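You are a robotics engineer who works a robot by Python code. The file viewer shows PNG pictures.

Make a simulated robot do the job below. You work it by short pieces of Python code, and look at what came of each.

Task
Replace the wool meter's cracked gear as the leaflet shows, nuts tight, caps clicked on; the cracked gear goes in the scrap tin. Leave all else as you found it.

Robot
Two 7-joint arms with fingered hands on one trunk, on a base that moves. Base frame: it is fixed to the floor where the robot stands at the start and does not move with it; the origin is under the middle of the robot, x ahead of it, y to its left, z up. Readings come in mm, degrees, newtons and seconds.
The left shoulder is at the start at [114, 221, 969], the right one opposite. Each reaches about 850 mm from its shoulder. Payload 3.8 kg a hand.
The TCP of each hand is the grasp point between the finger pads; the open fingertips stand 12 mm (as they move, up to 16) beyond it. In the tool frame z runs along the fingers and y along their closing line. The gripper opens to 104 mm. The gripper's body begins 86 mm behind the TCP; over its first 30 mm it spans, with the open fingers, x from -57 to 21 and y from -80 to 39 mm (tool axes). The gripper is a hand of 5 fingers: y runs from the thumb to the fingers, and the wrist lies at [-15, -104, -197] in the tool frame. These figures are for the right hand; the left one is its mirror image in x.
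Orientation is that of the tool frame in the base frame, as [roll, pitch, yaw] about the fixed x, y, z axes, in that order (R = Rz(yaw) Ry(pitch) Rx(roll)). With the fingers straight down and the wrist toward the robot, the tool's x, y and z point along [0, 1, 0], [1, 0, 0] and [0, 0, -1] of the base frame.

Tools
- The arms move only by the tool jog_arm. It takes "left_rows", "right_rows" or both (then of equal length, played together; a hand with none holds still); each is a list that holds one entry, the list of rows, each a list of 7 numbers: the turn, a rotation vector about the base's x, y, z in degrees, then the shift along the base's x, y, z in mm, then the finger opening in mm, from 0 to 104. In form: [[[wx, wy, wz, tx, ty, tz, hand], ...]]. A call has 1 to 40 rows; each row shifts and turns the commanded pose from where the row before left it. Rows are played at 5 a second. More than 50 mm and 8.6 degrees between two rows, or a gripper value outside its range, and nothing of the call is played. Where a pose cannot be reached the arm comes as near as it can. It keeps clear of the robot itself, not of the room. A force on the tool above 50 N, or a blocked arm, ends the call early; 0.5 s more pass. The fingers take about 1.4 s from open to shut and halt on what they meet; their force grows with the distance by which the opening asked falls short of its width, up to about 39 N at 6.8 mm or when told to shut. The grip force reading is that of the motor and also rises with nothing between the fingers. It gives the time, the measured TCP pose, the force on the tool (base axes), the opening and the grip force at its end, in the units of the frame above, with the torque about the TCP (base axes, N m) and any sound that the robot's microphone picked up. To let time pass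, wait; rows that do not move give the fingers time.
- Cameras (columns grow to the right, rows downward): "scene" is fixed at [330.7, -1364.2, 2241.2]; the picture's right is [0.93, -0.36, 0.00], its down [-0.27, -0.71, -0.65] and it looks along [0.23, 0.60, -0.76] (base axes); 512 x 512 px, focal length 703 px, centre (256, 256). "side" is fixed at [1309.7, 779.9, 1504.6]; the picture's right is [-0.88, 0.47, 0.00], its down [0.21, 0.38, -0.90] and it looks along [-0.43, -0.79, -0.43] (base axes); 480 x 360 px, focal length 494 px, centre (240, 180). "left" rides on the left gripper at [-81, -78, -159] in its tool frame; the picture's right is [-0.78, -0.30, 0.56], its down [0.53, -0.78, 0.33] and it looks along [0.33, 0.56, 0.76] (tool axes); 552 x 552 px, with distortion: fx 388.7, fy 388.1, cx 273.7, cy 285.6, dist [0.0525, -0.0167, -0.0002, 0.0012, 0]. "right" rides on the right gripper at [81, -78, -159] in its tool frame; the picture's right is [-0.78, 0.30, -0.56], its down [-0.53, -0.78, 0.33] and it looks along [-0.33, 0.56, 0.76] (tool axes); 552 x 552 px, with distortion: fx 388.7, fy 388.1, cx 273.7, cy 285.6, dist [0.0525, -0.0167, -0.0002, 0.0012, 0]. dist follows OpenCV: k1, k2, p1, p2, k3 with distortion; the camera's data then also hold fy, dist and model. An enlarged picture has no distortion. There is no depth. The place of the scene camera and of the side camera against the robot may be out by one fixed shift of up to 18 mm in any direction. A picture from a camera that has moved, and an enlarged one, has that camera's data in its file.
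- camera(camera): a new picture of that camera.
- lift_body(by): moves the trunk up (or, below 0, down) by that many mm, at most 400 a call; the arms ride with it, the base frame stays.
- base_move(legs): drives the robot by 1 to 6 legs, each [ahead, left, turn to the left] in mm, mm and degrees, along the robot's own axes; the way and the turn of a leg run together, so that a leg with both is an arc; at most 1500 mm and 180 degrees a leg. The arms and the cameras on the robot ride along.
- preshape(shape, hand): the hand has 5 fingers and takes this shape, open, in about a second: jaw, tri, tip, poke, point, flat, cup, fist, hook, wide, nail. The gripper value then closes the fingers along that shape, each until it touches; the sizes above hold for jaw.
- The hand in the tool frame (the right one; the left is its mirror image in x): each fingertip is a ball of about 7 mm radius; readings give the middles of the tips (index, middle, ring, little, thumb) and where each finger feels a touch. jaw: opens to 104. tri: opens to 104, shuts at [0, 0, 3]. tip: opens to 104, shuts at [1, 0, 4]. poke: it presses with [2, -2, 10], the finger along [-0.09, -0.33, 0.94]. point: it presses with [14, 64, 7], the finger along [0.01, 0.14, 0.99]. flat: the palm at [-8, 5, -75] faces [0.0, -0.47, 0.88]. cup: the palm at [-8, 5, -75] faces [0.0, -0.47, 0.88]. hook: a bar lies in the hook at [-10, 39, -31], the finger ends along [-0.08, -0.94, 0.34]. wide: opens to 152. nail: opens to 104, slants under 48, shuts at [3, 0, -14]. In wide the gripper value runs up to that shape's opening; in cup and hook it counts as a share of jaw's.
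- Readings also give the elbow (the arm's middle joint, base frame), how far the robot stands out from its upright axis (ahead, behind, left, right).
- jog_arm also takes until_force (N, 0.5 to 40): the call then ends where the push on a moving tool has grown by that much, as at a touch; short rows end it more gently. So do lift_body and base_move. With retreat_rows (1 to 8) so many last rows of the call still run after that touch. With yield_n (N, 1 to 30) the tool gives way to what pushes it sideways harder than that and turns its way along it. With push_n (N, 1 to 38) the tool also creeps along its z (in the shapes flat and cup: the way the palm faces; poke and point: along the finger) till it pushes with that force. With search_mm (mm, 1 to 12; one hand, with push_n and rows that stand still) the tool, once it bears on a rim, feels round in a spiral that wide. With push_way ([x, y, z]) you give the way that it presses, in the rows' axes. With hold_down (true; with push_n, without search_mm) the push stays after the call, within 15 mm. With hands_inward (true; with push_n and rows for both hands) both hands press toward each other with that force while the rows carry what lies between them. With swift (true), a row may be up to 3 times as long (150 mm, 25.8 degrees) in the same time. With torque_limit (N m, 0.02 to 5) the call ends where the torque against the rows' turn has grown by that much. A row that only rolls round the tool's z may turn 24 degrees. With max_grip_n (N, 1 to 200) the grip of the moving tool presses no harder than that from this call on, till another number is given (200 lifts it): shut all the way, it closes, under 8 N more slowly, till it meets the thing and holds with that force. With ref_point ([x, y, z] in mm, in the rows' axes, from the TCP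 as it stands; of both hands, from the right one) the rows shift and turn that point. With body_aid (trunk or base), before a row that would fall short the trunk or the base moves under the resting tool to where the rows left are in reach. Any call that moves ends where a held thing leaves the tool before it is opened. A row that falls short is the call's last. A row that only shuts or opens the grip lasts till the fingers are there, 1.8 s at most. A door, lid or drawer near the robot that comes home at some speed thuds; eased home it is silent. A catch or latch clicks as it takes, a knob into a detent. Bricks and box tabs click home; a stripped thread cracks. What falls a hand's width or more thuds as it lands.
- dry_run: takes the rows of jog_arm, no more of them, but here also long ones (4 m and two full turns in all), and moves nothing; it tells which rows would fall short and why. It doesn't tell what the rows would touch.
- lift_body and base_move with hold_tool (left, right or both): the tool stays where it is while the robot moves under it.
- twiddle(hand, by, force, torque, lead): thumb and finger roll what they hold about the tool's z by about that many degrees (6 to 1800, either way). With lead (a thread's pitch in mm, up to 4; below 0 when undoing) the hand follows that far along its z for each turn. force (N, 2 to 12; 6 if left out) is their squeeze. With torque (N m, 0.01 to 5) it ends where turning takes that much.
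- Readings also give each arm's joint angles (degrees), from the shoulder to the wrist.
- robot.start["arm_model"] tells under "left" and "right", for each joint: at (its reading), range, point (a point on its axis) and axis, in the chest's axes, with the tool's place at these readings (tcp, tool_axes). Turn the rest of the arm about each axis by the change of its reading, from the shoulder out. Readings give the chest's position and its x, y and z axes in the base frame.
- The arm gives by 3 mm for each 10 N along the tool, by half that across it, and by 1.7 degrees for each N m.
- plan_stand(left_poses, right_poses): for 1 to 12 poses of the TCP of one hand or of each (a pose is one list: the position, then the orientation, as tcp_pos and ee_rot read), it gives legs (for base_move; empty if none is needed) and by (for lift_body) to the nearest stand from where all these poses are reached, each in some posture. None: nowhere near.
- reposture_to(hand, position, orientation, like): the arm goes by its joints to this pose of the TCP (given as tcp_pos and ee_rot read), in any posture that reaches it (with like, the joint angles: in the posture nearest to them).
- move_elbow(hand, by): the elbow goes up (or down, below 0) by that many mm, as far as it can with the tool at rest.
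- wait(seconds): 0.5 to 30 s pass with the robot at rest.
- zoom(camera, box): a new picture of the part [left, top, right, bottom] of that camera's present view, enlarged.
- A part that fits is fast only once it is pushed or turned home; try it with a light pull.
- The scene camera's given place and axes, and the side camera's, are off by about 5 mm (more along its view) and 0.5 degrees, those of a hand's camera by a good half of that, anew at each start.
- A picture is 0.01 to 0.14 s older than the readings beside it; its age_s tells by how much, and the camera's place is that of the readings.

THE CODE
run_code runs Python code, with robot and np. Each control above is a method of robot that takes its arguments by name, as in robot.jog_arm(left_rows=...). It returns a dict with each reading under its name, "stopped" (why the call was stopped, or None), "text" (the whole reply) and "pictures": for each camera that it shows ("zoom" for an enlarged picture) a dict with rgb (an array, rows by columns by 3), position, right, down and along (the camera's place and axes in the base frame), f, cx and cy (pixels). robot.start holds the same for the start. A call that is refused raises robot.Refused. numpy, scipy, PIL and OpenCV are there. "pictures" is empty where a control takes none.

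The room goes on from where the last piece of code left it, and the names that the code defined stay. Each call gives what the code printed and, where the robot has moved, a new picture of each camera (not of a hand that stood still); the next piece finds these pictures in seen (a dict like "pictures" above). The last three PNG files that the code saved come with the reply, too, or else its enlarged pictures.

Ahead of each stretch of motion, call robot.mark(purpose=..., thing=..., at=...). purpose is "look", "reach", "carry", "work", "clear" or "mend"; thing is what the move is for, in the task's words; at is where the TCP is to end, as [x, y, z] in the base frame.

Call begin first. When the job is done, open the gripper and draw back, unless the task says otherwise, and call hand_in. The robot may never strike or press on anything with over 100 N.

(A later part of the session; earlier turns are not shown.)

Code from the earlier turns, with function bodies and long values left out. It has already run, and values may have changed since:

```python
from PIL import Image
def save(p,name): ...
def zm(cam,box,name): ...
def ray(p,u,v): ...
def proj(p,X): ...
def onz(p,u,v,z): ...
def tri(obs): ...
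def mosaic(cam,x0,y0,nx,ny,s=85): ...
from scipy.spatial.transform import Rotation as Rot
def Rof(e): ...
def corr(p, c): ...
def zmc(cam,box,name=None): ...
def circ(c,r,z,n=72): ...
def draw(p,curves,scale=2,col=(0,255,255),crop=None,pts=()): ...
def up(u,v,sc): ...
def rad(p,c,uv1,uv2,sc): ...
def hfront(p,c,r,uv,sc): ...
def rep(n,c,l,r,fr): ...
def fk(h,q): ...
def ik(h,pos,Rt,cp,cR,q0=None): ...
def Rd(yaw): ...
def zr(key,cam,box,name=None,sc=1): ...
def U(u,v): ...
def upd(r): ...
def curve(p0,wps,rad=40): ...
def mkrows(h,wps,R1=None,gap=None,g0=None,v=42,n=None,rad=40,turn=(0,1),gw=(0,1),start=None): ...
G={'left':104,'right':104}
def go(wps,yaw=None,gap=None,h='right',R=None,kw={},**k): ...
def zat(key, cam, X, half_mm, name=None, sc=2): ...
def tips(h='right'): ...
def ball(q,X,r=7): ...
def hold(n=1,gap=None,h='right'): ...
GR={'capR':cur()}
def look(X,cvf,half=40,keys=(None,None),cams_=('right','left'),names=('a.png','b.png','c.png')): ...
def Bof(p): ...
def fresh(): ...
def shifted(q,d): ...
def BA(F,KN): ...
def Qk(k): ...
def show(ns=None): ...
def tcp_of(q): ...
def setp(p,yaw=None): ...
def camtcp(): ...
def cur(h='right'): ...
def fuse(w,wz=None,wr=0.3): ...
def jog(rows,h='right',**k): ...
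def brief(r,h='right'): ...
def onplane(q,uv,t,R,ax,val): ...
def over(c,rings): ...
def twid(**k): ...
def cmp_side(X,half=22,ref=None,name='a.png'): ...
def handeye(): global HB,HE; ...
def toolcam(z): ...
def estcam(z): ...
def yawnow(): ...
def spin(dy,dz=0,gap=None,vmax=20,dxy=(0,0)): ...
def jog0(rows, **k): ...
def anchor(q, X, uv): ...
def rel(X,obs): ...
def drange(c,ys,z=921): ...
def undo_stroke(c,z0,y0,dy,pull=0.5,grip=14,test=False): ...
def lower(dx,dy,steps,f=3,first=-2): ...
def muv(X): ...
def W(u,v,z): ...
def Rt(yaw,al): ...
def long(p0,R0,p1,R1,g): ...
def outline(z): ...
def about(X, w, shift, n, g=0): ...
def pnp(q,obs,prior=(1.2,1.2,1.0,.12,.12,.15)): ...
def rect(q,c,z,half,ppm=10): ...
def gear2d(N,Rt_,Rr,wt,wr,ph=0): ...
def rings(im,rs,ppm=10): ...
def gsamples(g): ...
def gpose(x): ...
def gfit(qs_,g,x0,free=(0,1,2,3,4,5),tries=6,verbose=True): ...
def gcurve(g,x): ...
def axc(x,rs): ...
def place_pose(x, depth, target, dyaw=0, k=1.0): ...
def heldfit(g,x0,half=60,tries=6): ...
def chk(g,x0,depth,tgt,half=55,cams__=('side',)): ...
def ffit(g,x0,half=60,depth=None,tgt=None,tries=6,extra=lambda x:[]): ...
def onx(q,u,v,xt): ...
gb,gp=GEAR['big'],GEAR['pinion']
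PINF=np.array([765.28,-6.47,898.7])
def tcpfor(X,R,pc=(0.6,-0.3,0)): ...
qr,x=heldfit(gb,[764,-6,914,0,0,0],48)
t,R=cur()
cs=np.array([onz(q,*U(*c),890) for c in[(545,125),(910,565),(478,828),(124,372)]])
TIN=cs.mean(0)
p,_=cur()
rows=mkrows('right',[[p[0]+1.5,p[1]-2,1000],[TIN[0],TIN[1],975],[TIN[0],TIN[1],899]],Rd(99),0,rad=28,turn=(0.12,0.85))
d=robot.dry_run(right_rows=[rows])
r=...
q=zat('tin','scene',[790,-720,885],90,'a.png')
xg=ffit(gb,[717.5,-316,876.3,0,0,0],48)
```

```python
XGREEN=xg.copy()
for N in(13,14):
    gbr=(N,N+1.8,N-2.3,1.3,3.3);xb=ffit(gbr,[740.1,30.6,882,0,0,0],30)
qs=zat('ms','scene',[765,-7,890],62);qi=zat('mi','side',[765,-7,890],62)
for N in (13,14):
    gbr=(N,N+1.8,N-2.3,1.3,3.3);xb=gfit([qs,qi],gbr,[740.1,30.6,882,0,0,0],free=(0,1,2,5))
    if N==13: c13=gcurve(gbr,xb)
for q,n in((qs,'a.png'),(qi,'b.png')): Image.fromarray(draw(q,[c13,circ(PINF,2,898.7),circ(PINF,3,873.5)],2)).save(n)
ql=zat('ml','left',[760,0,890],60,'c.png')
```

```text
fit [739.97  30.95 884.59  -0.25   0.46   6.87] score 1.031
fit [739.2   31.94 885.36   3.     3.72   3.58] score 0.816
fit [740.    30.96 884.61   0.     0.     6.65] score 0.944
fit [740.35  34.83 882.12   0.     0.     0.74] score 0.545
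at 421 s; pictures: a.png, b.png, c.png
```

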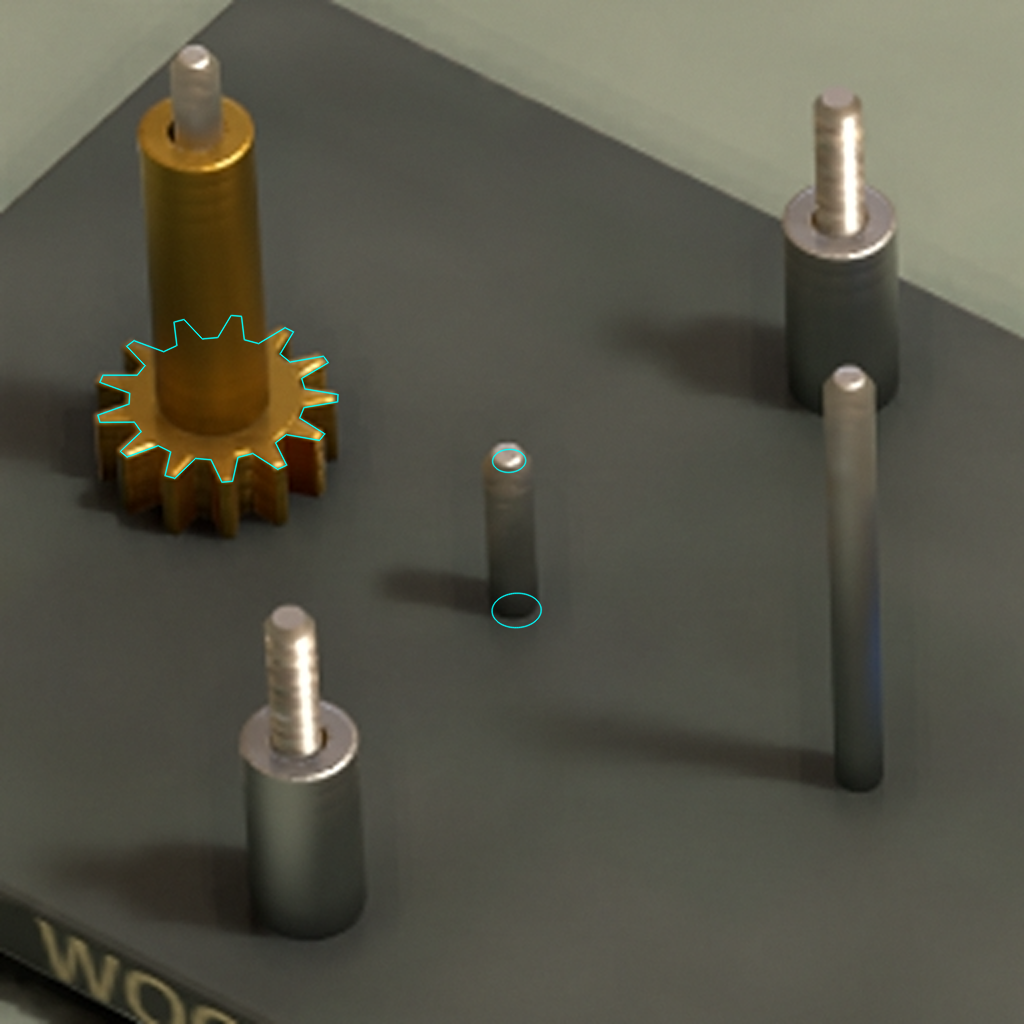

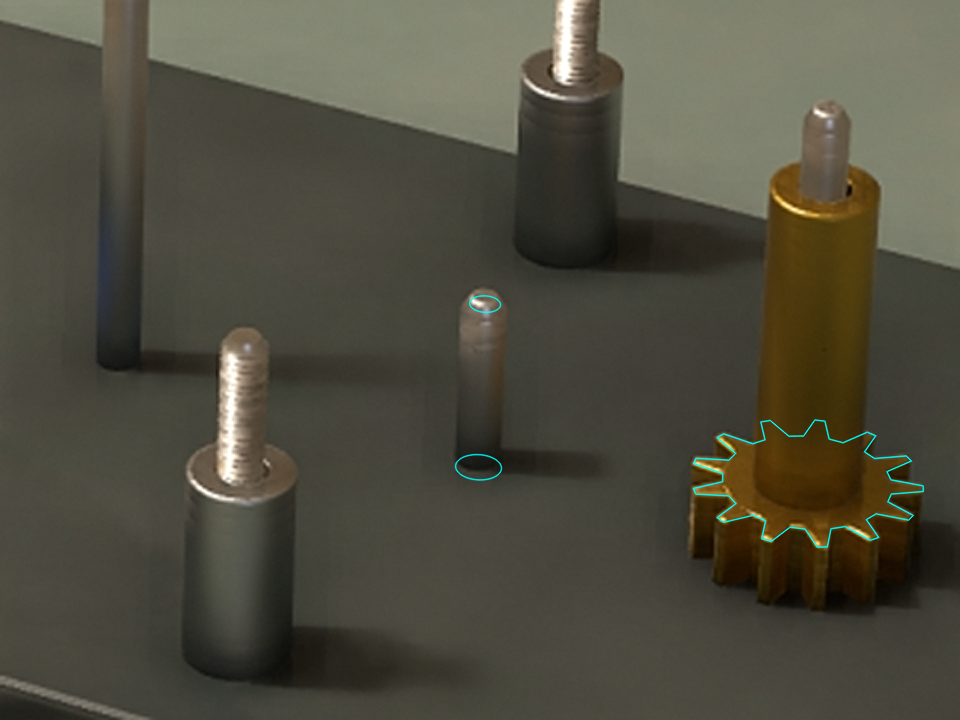

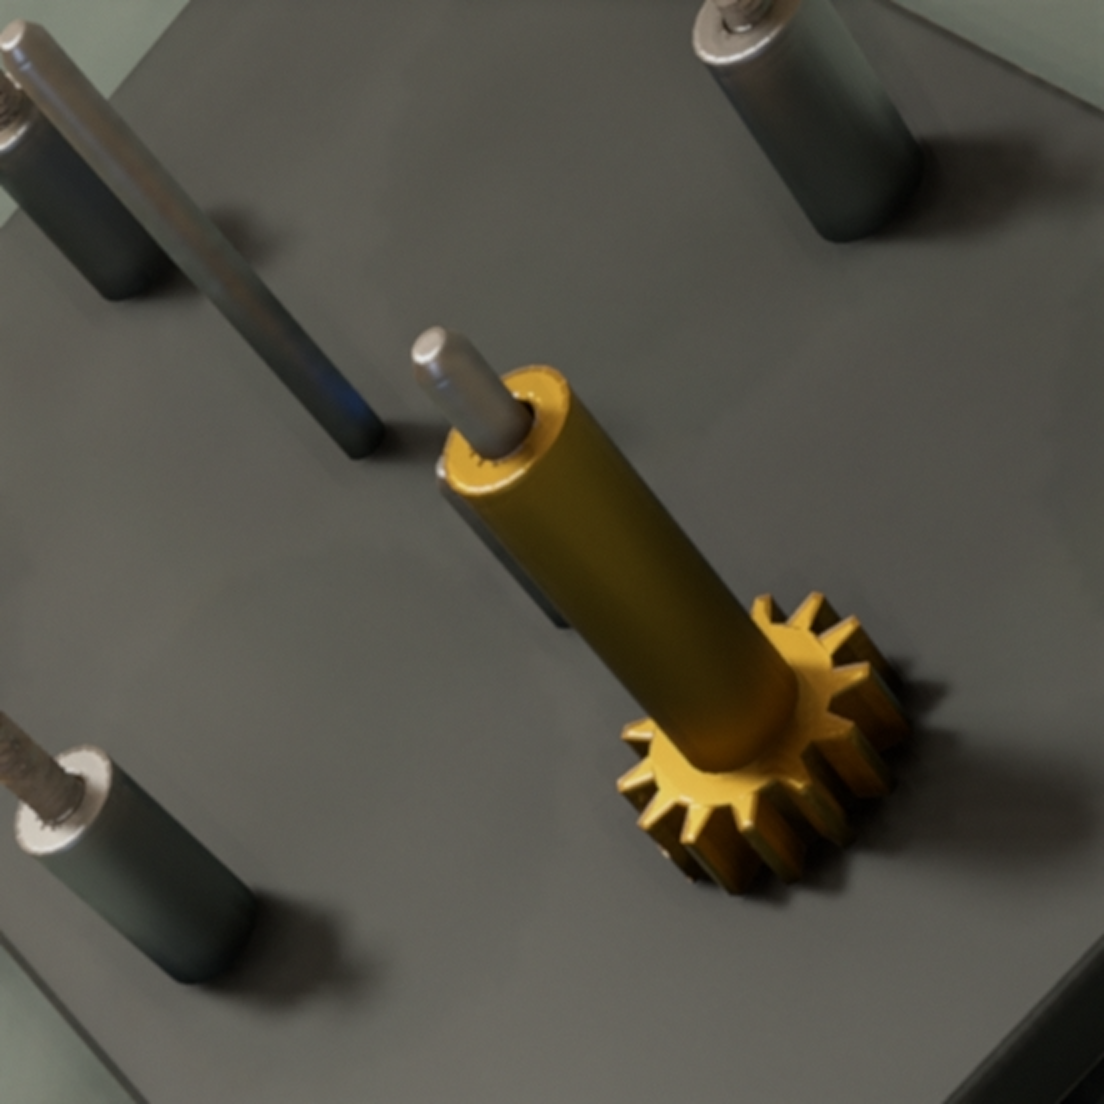

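```python
PINF,_=tri([(Qk('ms'),*U(508,454)),(Qk('mi'),*U(485,295))]);print(PINF,_)
robot.mark(purpose='clear',thing='cracked gear',at=[790,-719,925])
jog(hold(1,30))
p,_=cur();T=tcpfor([717.8,-316,904],Rd(118),(0.3,-0.9,0))
robot.mark(purpose='reach',thing='green gear',at=[T[0],T[1],888])
r=go([[p[0],p[1],945],[T[0],T[1],945],T],118,37,rad=28,turn=(0.12,0.8),gw=(0.1,0.6))
qr,x=heldfit(gb,[718,-316,874.8,0,0,0],48);x=gfit([qr],gb,[x[0],x[1],x[2],0,0,x[5]],free=(0,1,2,5),tries=1)
t,R=cur();print(R.T@(x[:3]-t))
Image.fromarray(draw(qr,[gcurve(gb,x)],2)).save('a.png')
```

```text
[765.19  -6.6  899.91] [np.float64(0.008314441331440482), np.float64(0.008314441331383858)]
t 422.5 | pos [790.1, -719.2, 891.3] rot [-180.0, 0.0, 99.1] F [-0.1, -0.4, 1.1] T [0.0, -0.01, 0.0] gap 34.4 grip 14.2 tips [[-0.1, 24.6, 4.4], [0.3, -21.2, 3.1]]
    right_mean force: [-0.43, 0.15, 0.77]
   est [ 790.18 -718.95  891.22] meas [ 789.94 -718.47  891.13] rot [179.98  -0.    99.07]
t 423.2 | pos [790.0, -719.1, 891.8] rot [179.9, 0.0, 99.1] F [0.6, -0.2, 2.5] T [0.01, -0.06, 0.0] gap 27.4 grip 0.1 tips [[0.7, 23.2, 4.2], [-0.8, -24.6, 3.0]]
    right_touch: [[3.1, 25.0, 12.5], -, -, -, -]
    stopped in row 2 (right hand): the held thing left the tool; the commanded pose is now the measured one
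   est [ 789.86 -718.39  891.63] meas [ 789.86 -718.39  891.63] rot [179.9   0.   99.1]
fit [ 718.08 -315.59  874.86    0.13    0.2     5.09] score 0.000
fit [ 718.51 -314.89  875.01    0.      0.      4.74] score 0.000
[409.71  -6.66  16.61]
at 423 s; pictures: scene, right, side, a.png
```

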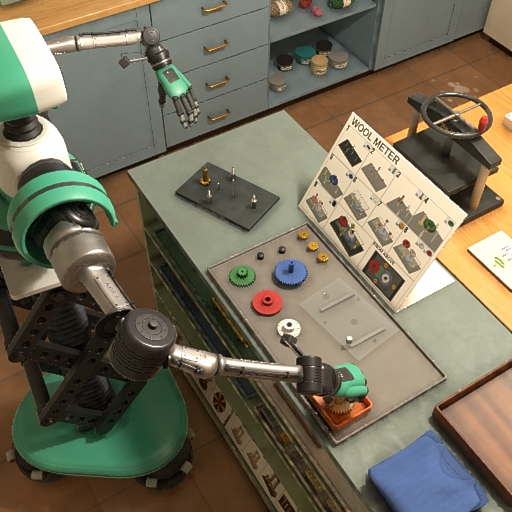

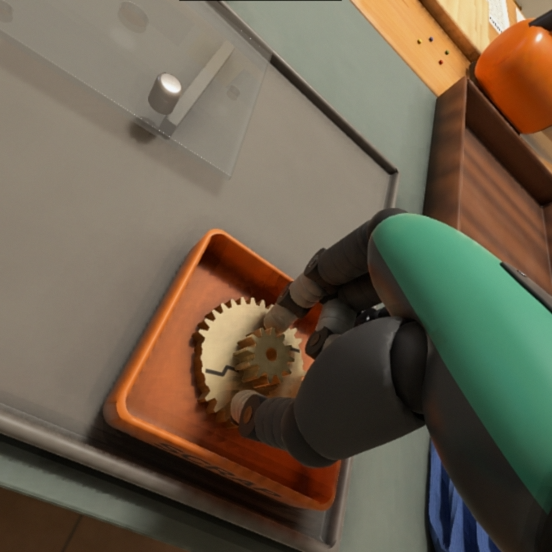

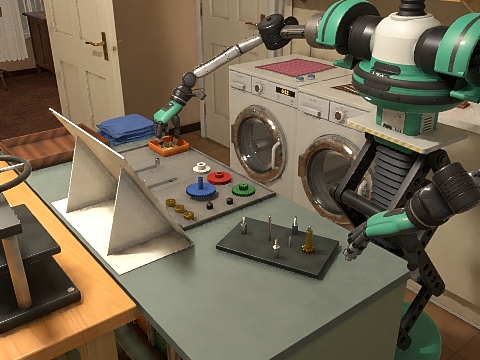

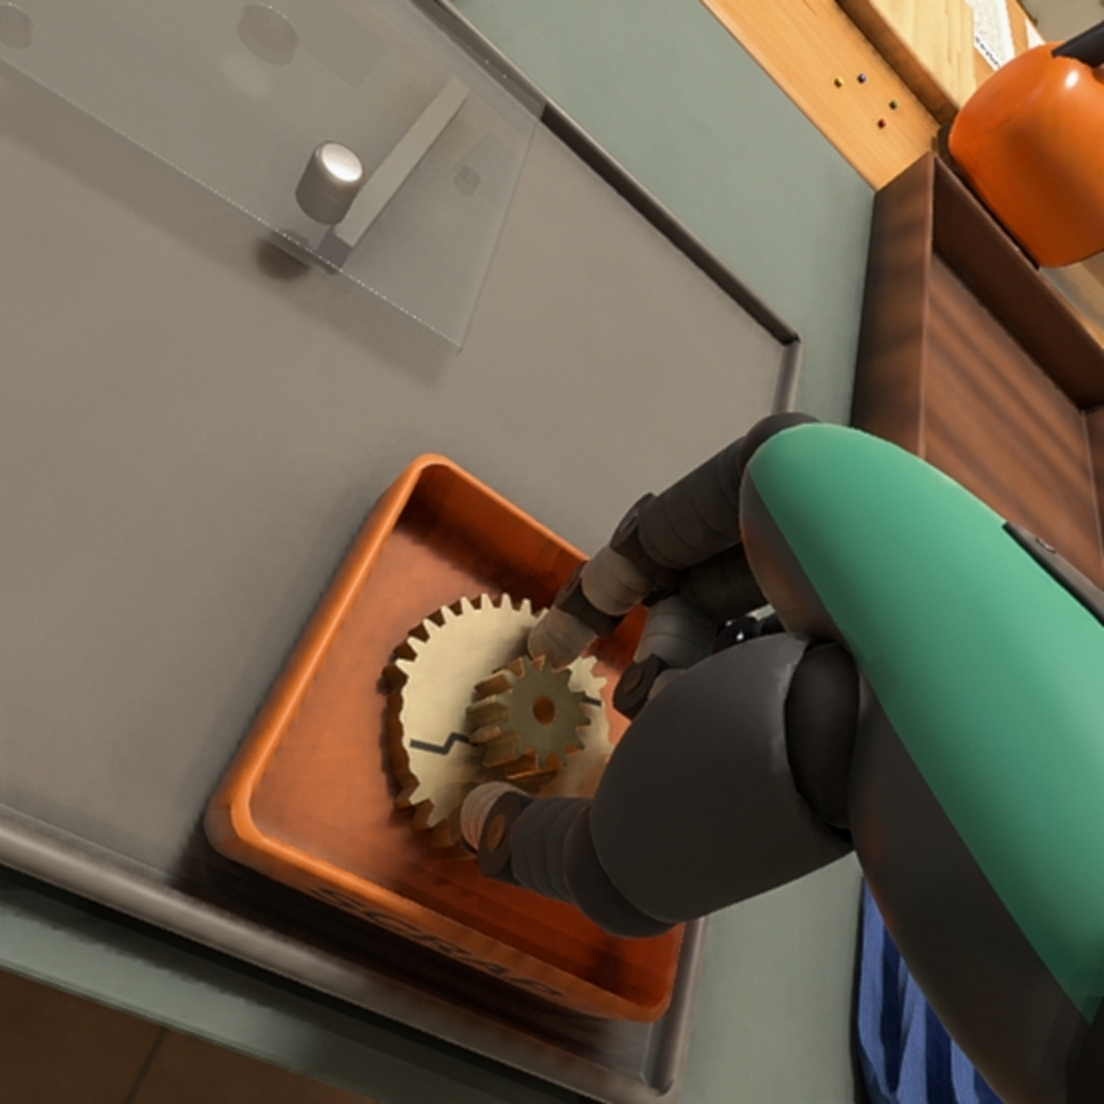

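```python
p,_=cur();G['right']=30
r=go([[p[0],p[1],945],[T[0],T[1],945],T],118,37,rad=28,turn=(0.12,0.8),gw=(0.1,0.6))
qr,x=heldfit(gb,[718,-316,874.8,0,0,0],48);x=gfit([qr],gb,[x[0],x[1],x[2],0,0,x[5]],free=(0,1,2,5),tries=1)
t,R=cur();print(R.T@(x[:3]-t))
Image.fromarray(draw(qr,[gcurve(gb,x)],2)).save('a.png')
```

```text
t 426.7 | pos [719.6, -314.9, 902.7] rot [180.0, 0.0, 118.2] F [-0.2, 0.4, 0.1] T [0.03, 0.0, 0.0] gap 38.8 grip 0.1 tips [[0.0, 24.8, 5.4], [0.0, -27.1, 3.4]]
   est [ 718.9  -315.56  903.51] meas [ 719.4  -314.7   902.03] rot [180.     0.   118.06]
fit [ 717.03 -316.75  876.07    0.21    0.19    2.09] score 0.476
fit [ 717.15 -316.78  875.87    0.      0.      2.07] score 0.473
[-0.25 -2.12 27.63]
at 427 s; pictures: scene, right, side, a.png
```

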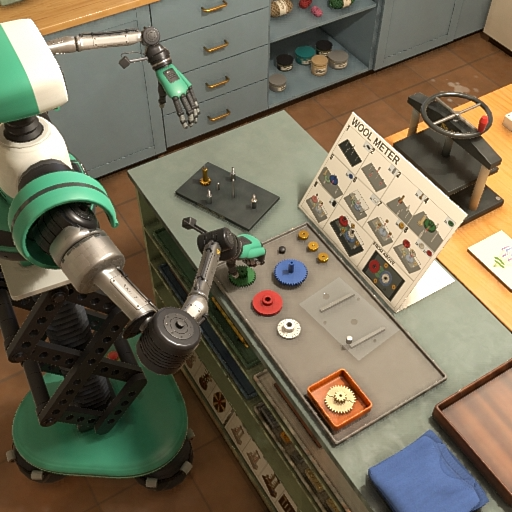

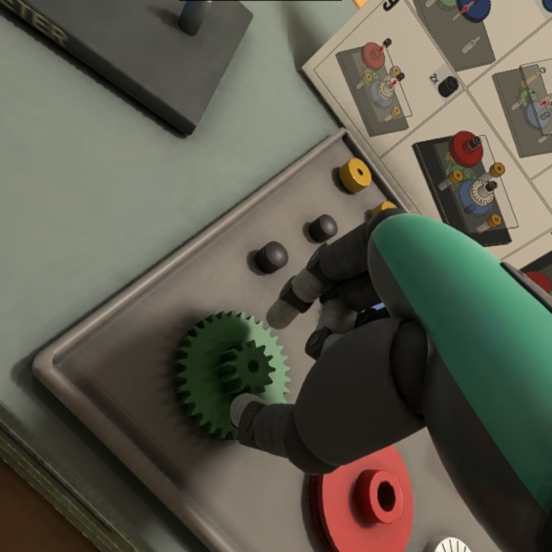

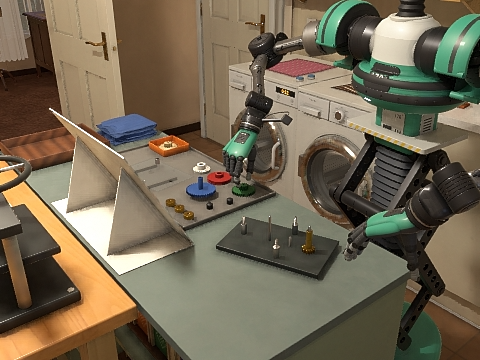

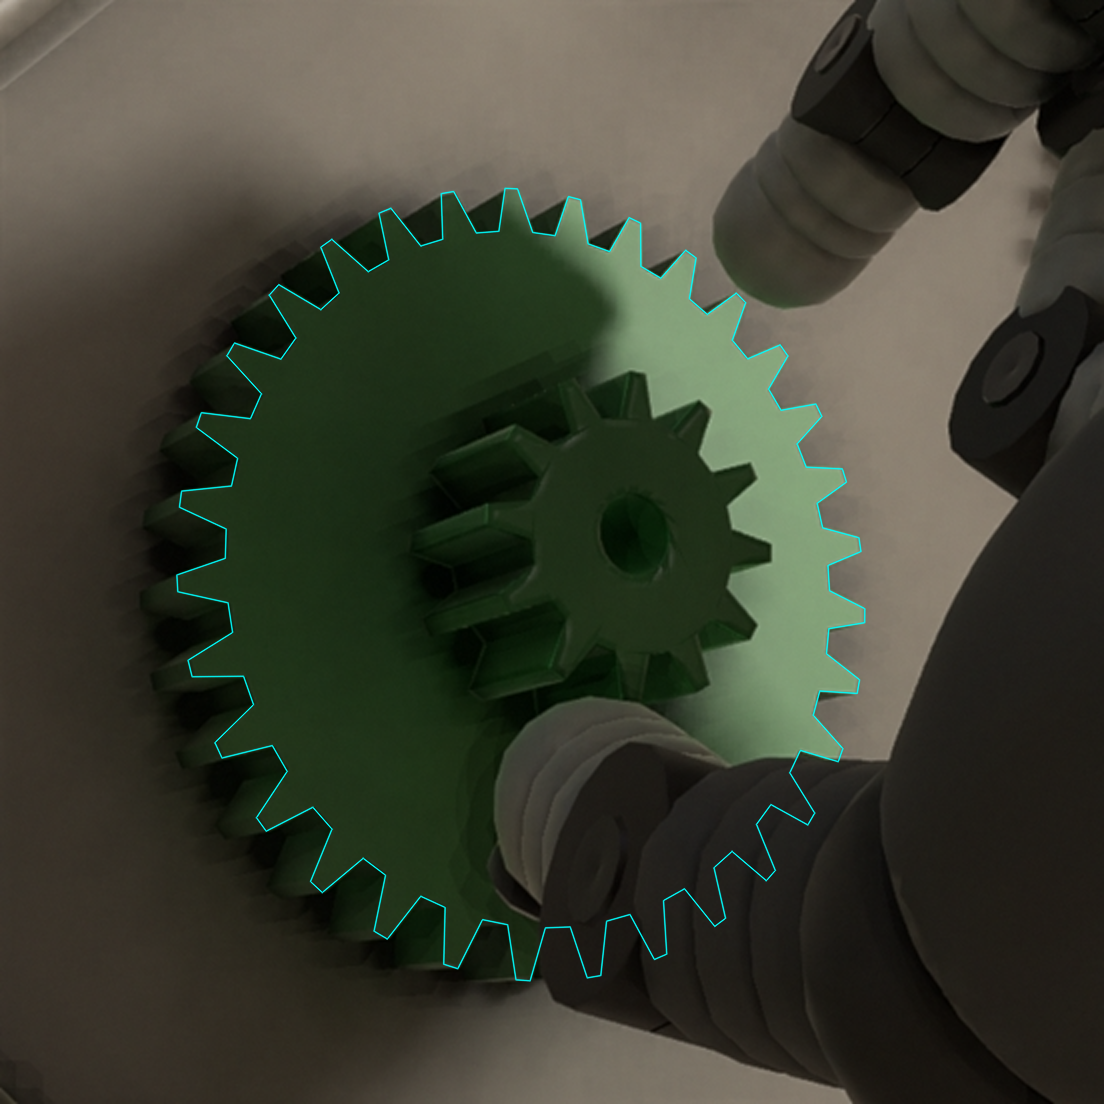

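```python
t,R=cur();d=R@np.array([-0.45,-1.1,0]);T=np.array([t[0]+d[0],t[1]+d[1],t[2]-13.4])
r=go([T],gap=36,v=7,kw=dict(until_force=4))
if not r['stopped']:
    r=jog(hold(1,0),max_grip_n=14)
qr,x=heldfit(gb,[717.2,-316.7,875.8,0,0,0],48)
t,R=cur();print(R.T@(x[:3]-t))
Image.fromarray(draw(qr,[gcurve(gb,x)],2)).save('c.png');xf=ffit(gb,[718,-316,874.8,0,0,0],48)
```

```text
t 427.8 | pos [719.3, -314.3, 889.1] rot [180.0, 0.0, 118.2] F [-0.1, 0.3, -0.5] T [-0.03, -0.01, 0.02] gap 36.7 grip 0.0 tips [[1.4, 23.8, 3.7], [-0.7, -25.1, 3.3]]
   est [ 718.3  -316.14  889.9 ] meas [ 718.77 -315.14  889.28] rot [180.    0.  118.1]
t 429.5 | pos [719.3, -314.3, 889.1] rot [180.0, 0.0, 118.2] F [-0.1, 0.5, 1.1] T [-0.03, -0.01, -0.01] gap 16.2 grip 13.8 tips [[-0.2, 16.0, 4.5], [-0.4, -13.9, 3.7]]
    right_mean force: [-0.17, -0.03, 0.36]
    right_touch: [[-0.3, 11.3, 4.1], -, -, -, [0.3, -9.1, 3.4]]
   est [ 718.41 -315.88  889.74] meas [ 718.76 -315.12  889.24] rot [180.     0.   118.13]
fit [ 718.97 -314.85  875.6    -0.15    0.25    0.96] score 0.464
[ 0.65  0.98 14.14]
fit [ 720.09 -314.91  875.07   -0.46   -0.1     1.  ] score 0.830
at 429 s; pictures: scene, right, side, c.png, a.png, b.png
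```

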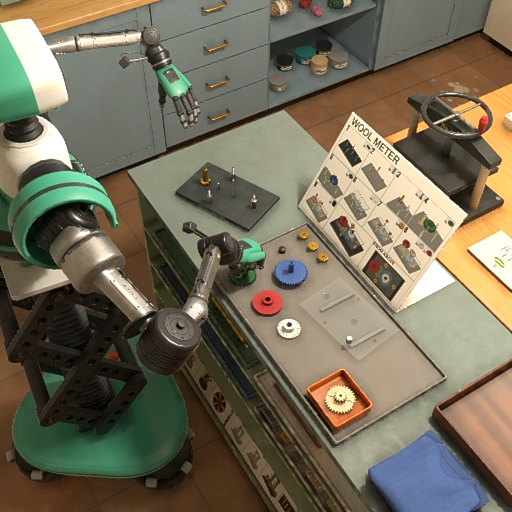

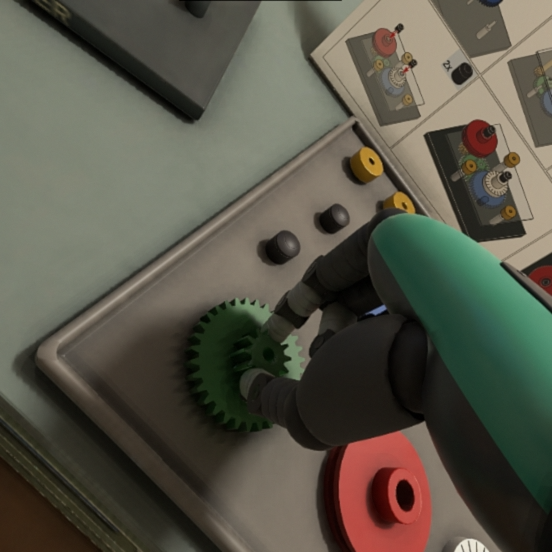

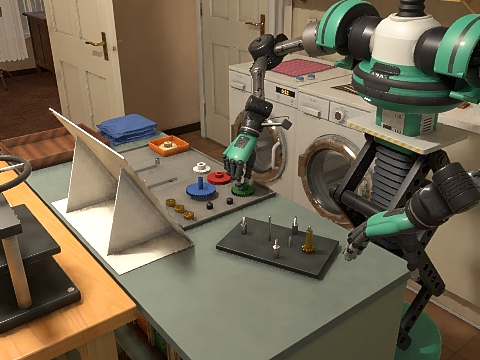

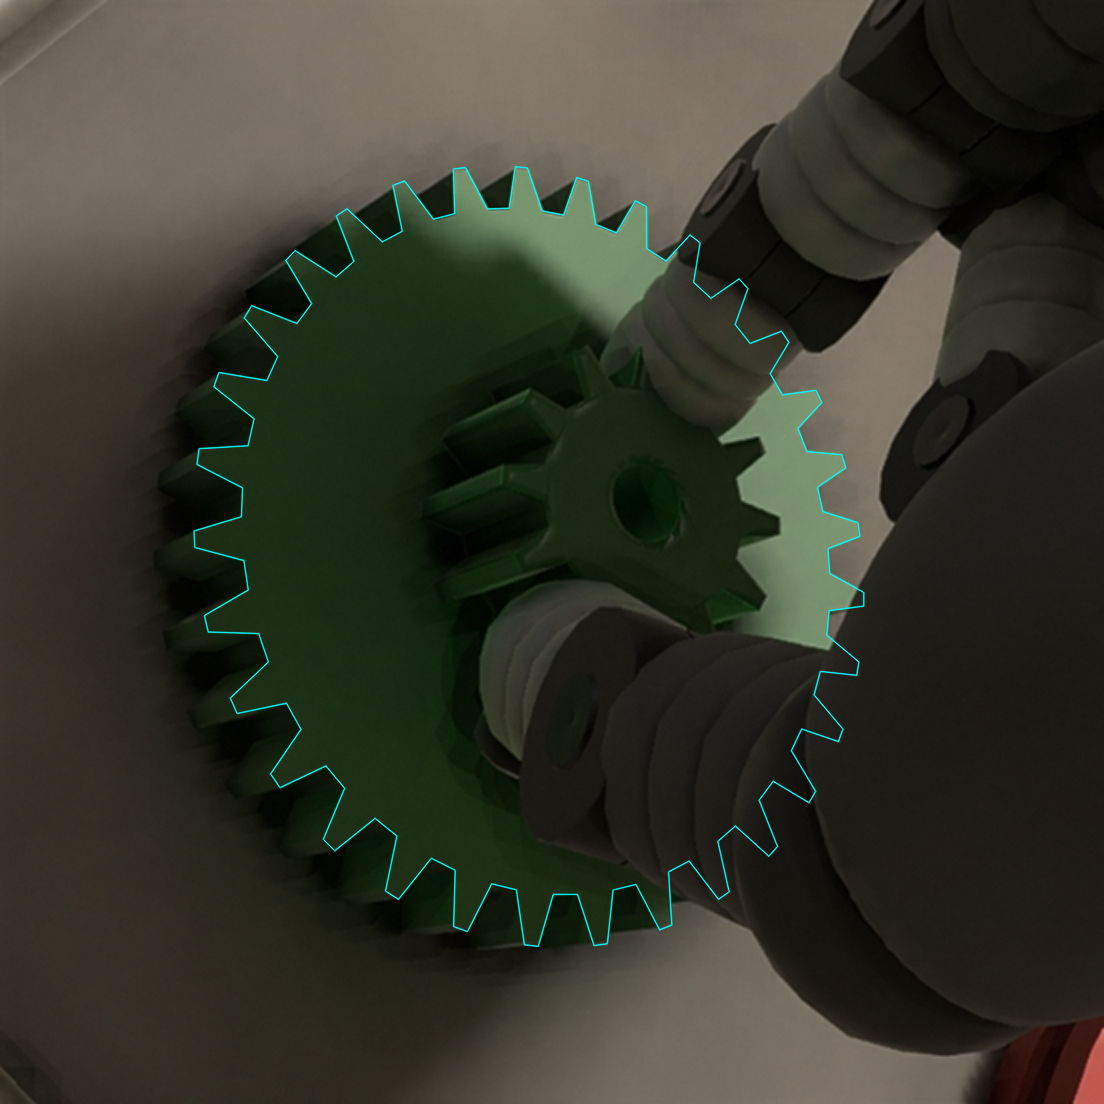

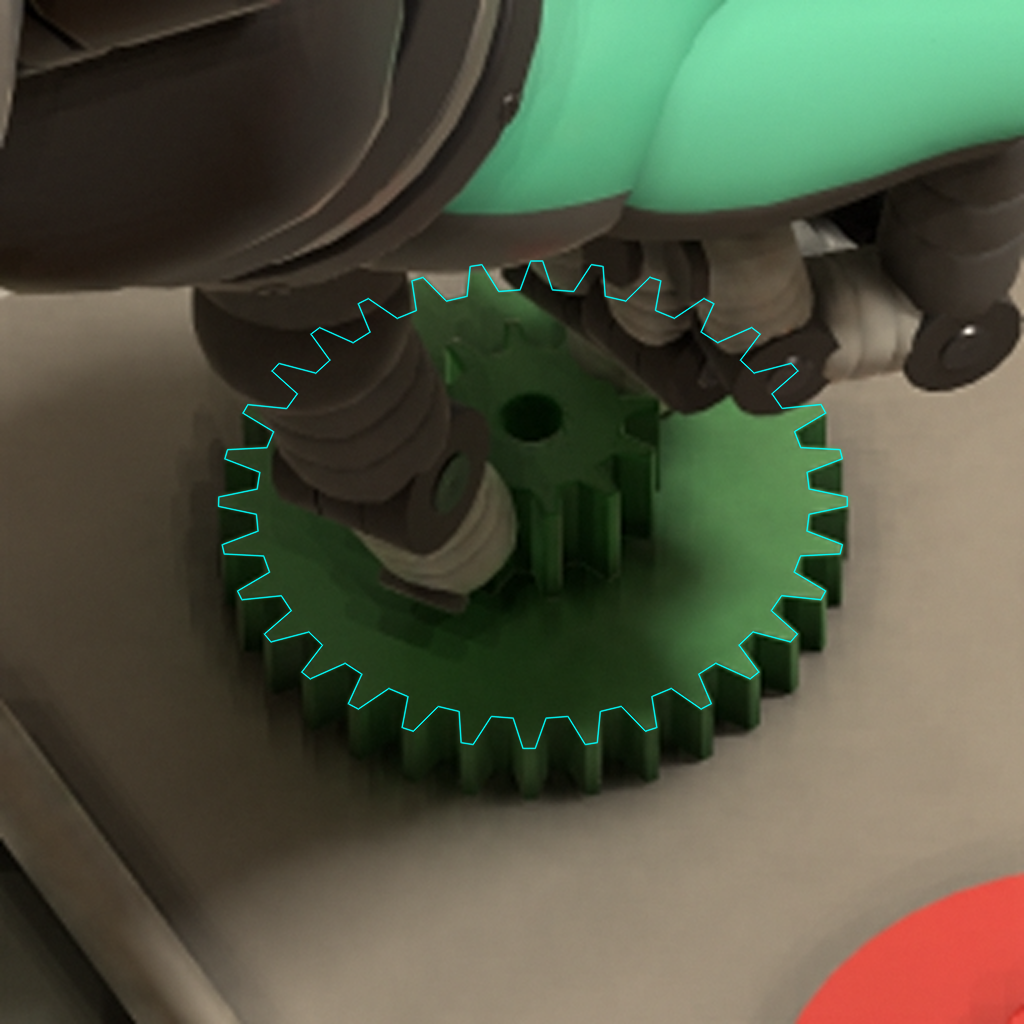

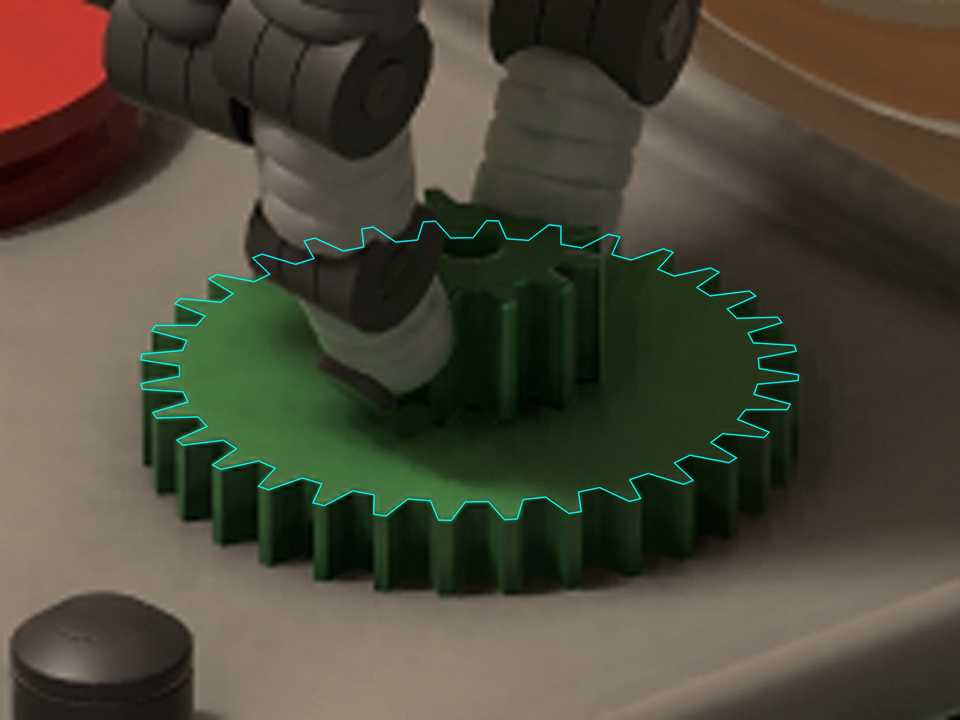

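```python
robot.mark(purpose='carry',thing='green gear',at=[765,-7,898])
R1=Rd(153.85);T=tcpfor([765.2,-7.2,964],R1,(0.65,1.0,0));p,_=cur()
r=go([[p[0],p[1],960],[745,-130,1000],[T[0],T[1],1000],T],R=R1,gap=0,rad=28,turn=(0.15,0.8))
def fit3(g,x0,cams__=('right','side','scene'),half=50,tries=6):
    qr,x=heldfit(g,x0,half,tries);Image.fromarray(draw(qr,[gcurve(g,x)],2)).save('c.png')
    t,R=cur();print('in tool',R.T@(x[:3]-t));return x
x=fit3(gb,[765.2,-7,950,0,0,0]);xf=ffit(gb,x,50)
```

```text
t 432.6 | pos [765.1, -7.1, 962.9] rot [-179.9, 0.0, 153.8] F [0.1, 1.3, 0.3] T [0.0, -0.02, 0.02] gap 16.1 grip 13.8 tips [[-0.2, 16.0, 4.5], [-0.4, -13.9, 3.7]]
    right_touch: [[-0.4, 11.8, 3.6], -, -, -, [-0.4, -9.3, 3.3]]
   est [765.16  -8.2  963.61] meas [764.61  -7.63 962.46] rot [-179.97   -0.    153.84]
fit [765.58  -6.91 948.79  -0.44   0.16   2.55] score 0.443
in tool [ 0.19  1.35 14.82]
fit [765.38  -5.88 948.88  -0.58  -0.05   2.41] score 0.789
at 433 s; pictures: scene, right, side, c.png, a.png, b.png
```

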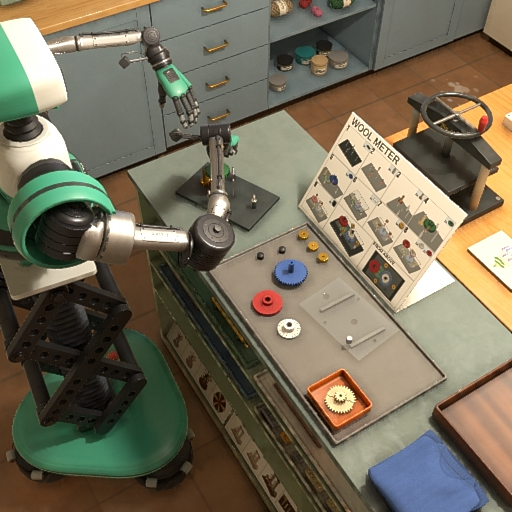

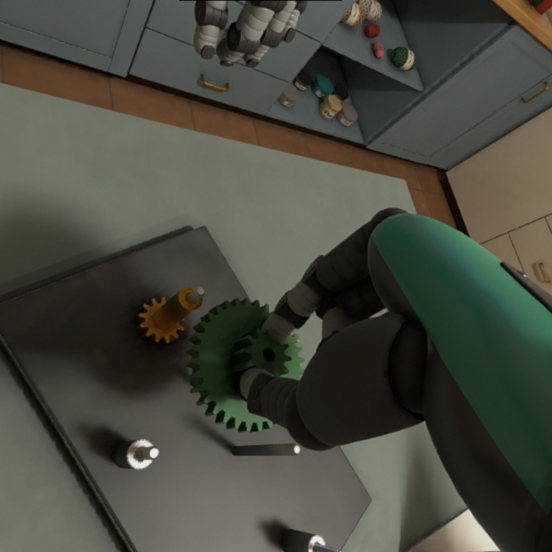

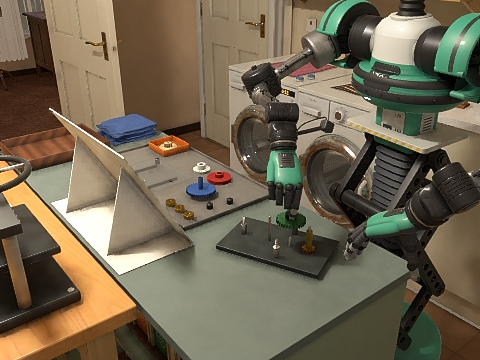

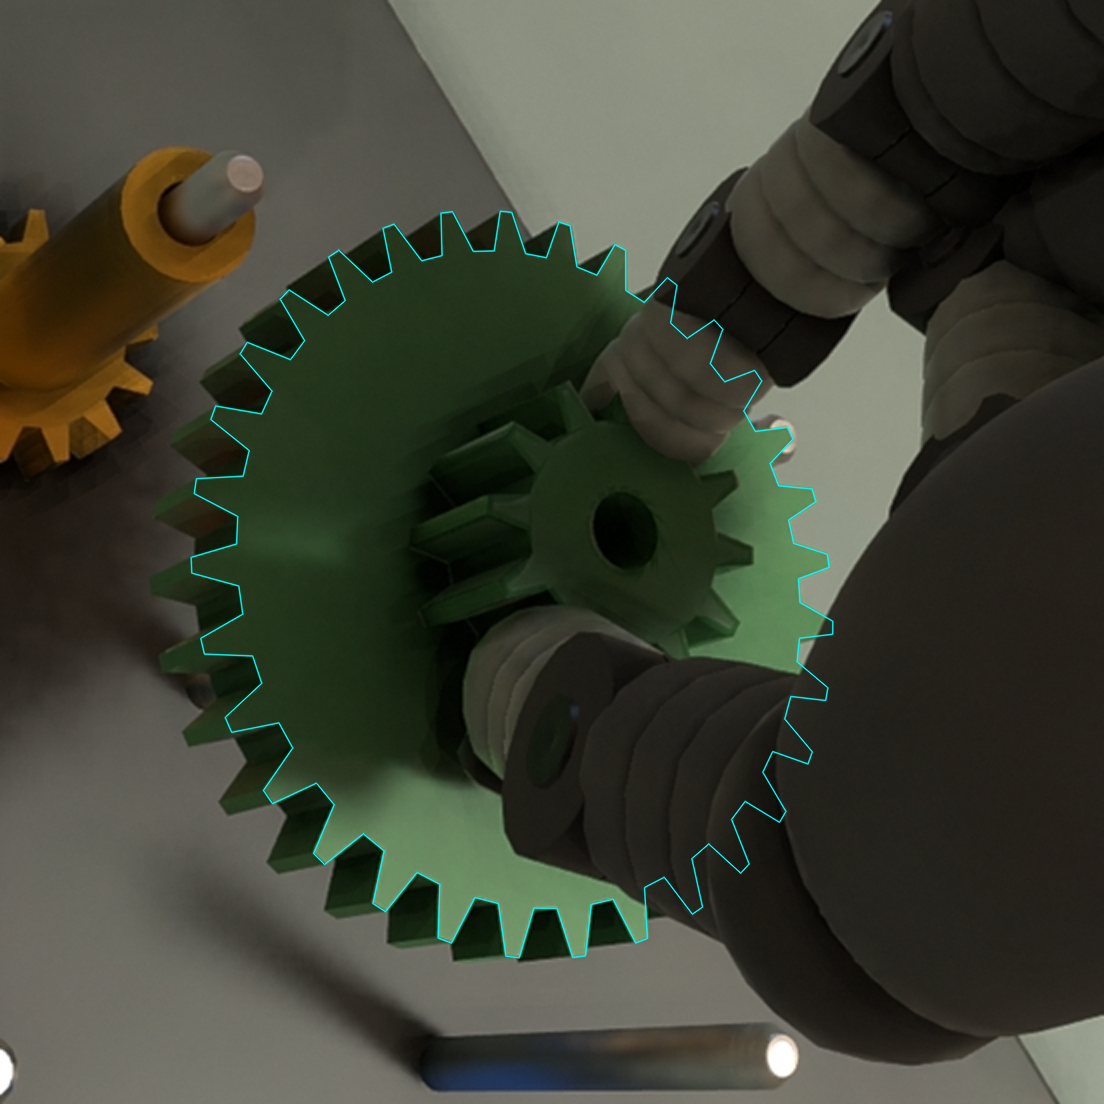

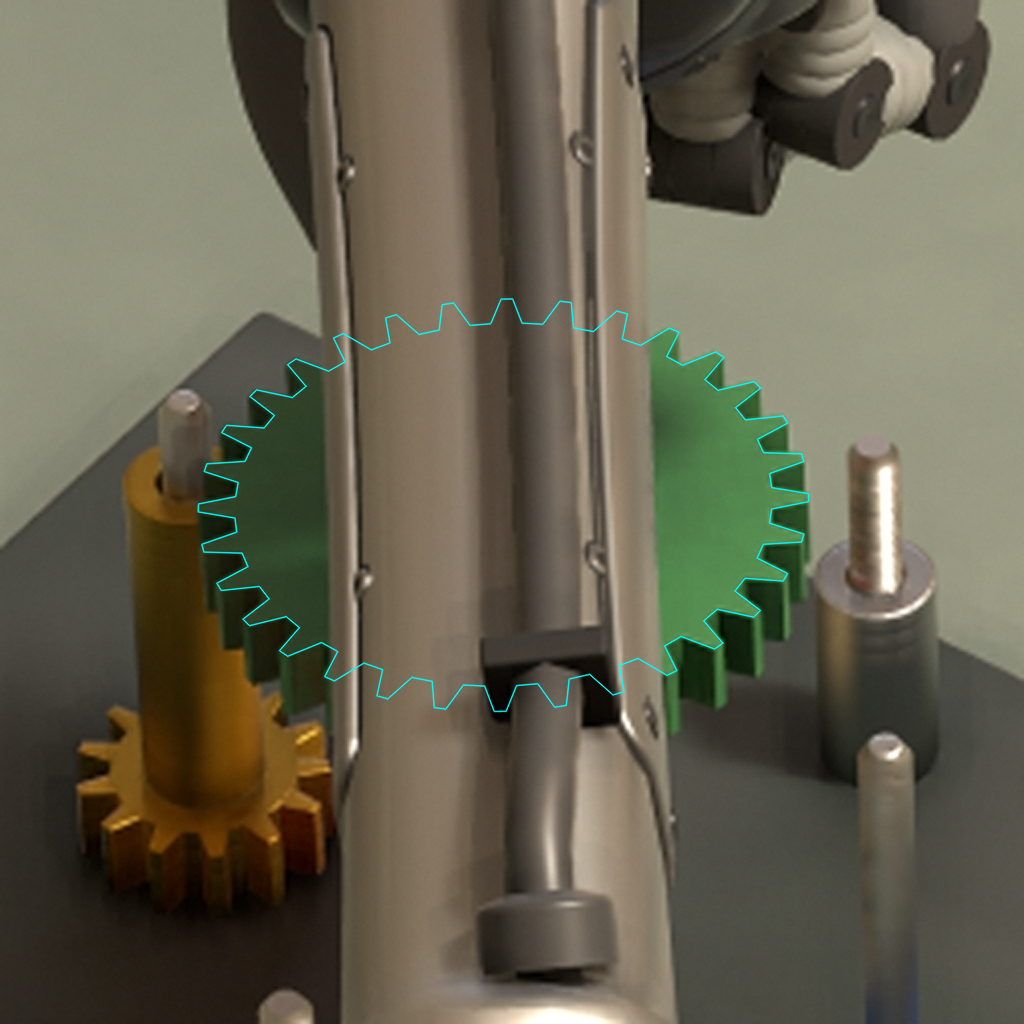

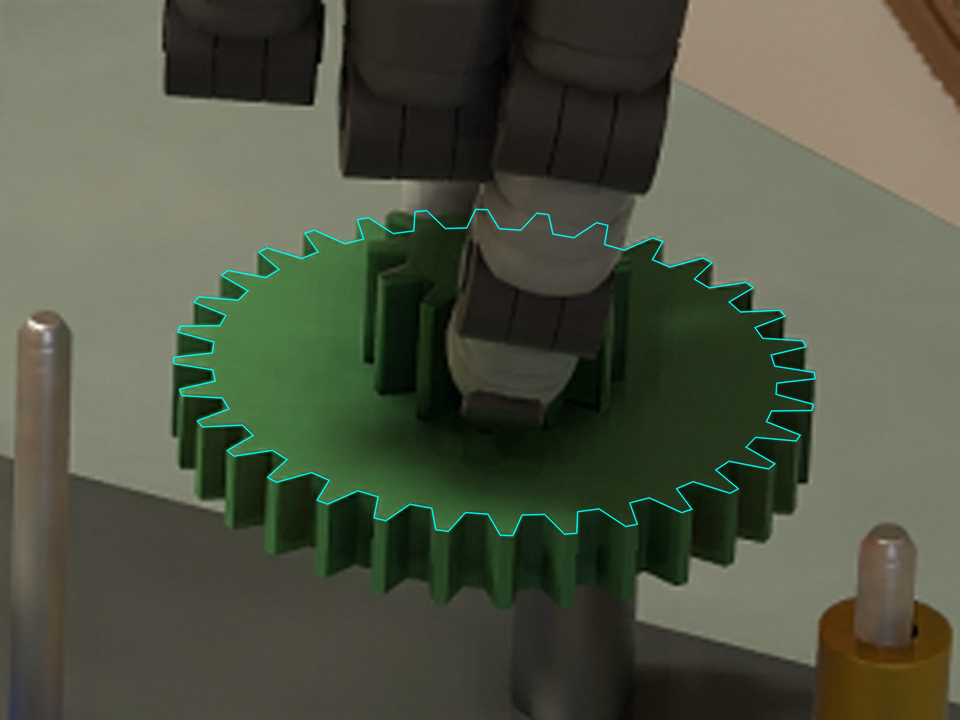

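```python
t,R=cur();R1=Rot.from_rotvec([0.5,0,0.5],degrees=True).as_matrix()@R
r=go([t+[-0.1,-0.9,-37.2]],R=R1,gap=0,v=12,turn=(0,0.7))
xf=ffit(gb,[765.2,-6.6,911.6,0,0,0],50,9.5,PINF);x=fit3(gb,xf)
```

```text
t 434.1 | pos [766.0, -10.1, 927.3] rot [179.5, 0.0, 154.4] F [0.7, -0.3, -0.6] T [0.0, 0.02, -0.01] gap 16.1 grip 13.8 tips [[-0.2, 16.0, 4.5], [-0.4, -13.9, 3.7]]
    right_touch: [[0.3, 12.3, 4.5], -, -, -, [0.5, -9.1, 3.4]]
   est [764.91  -9.3  926.41] meas [764.45  -9.93 926.38] rot [179.56  -0.15 154.36]
fit [765.86  -8.23 912.12  -0.11  -0.27   2.79] score 0.824
bottom-target [ 0.71 -1.65  2.71]
fit [765.07  -7.97 912.02  -0.02   0.09   3.02] score 0.485
in tool [ 0.39  1.16 14.4 ]
at 434 s; pictures: scene, right, side, a.png, b.png, c.png
```

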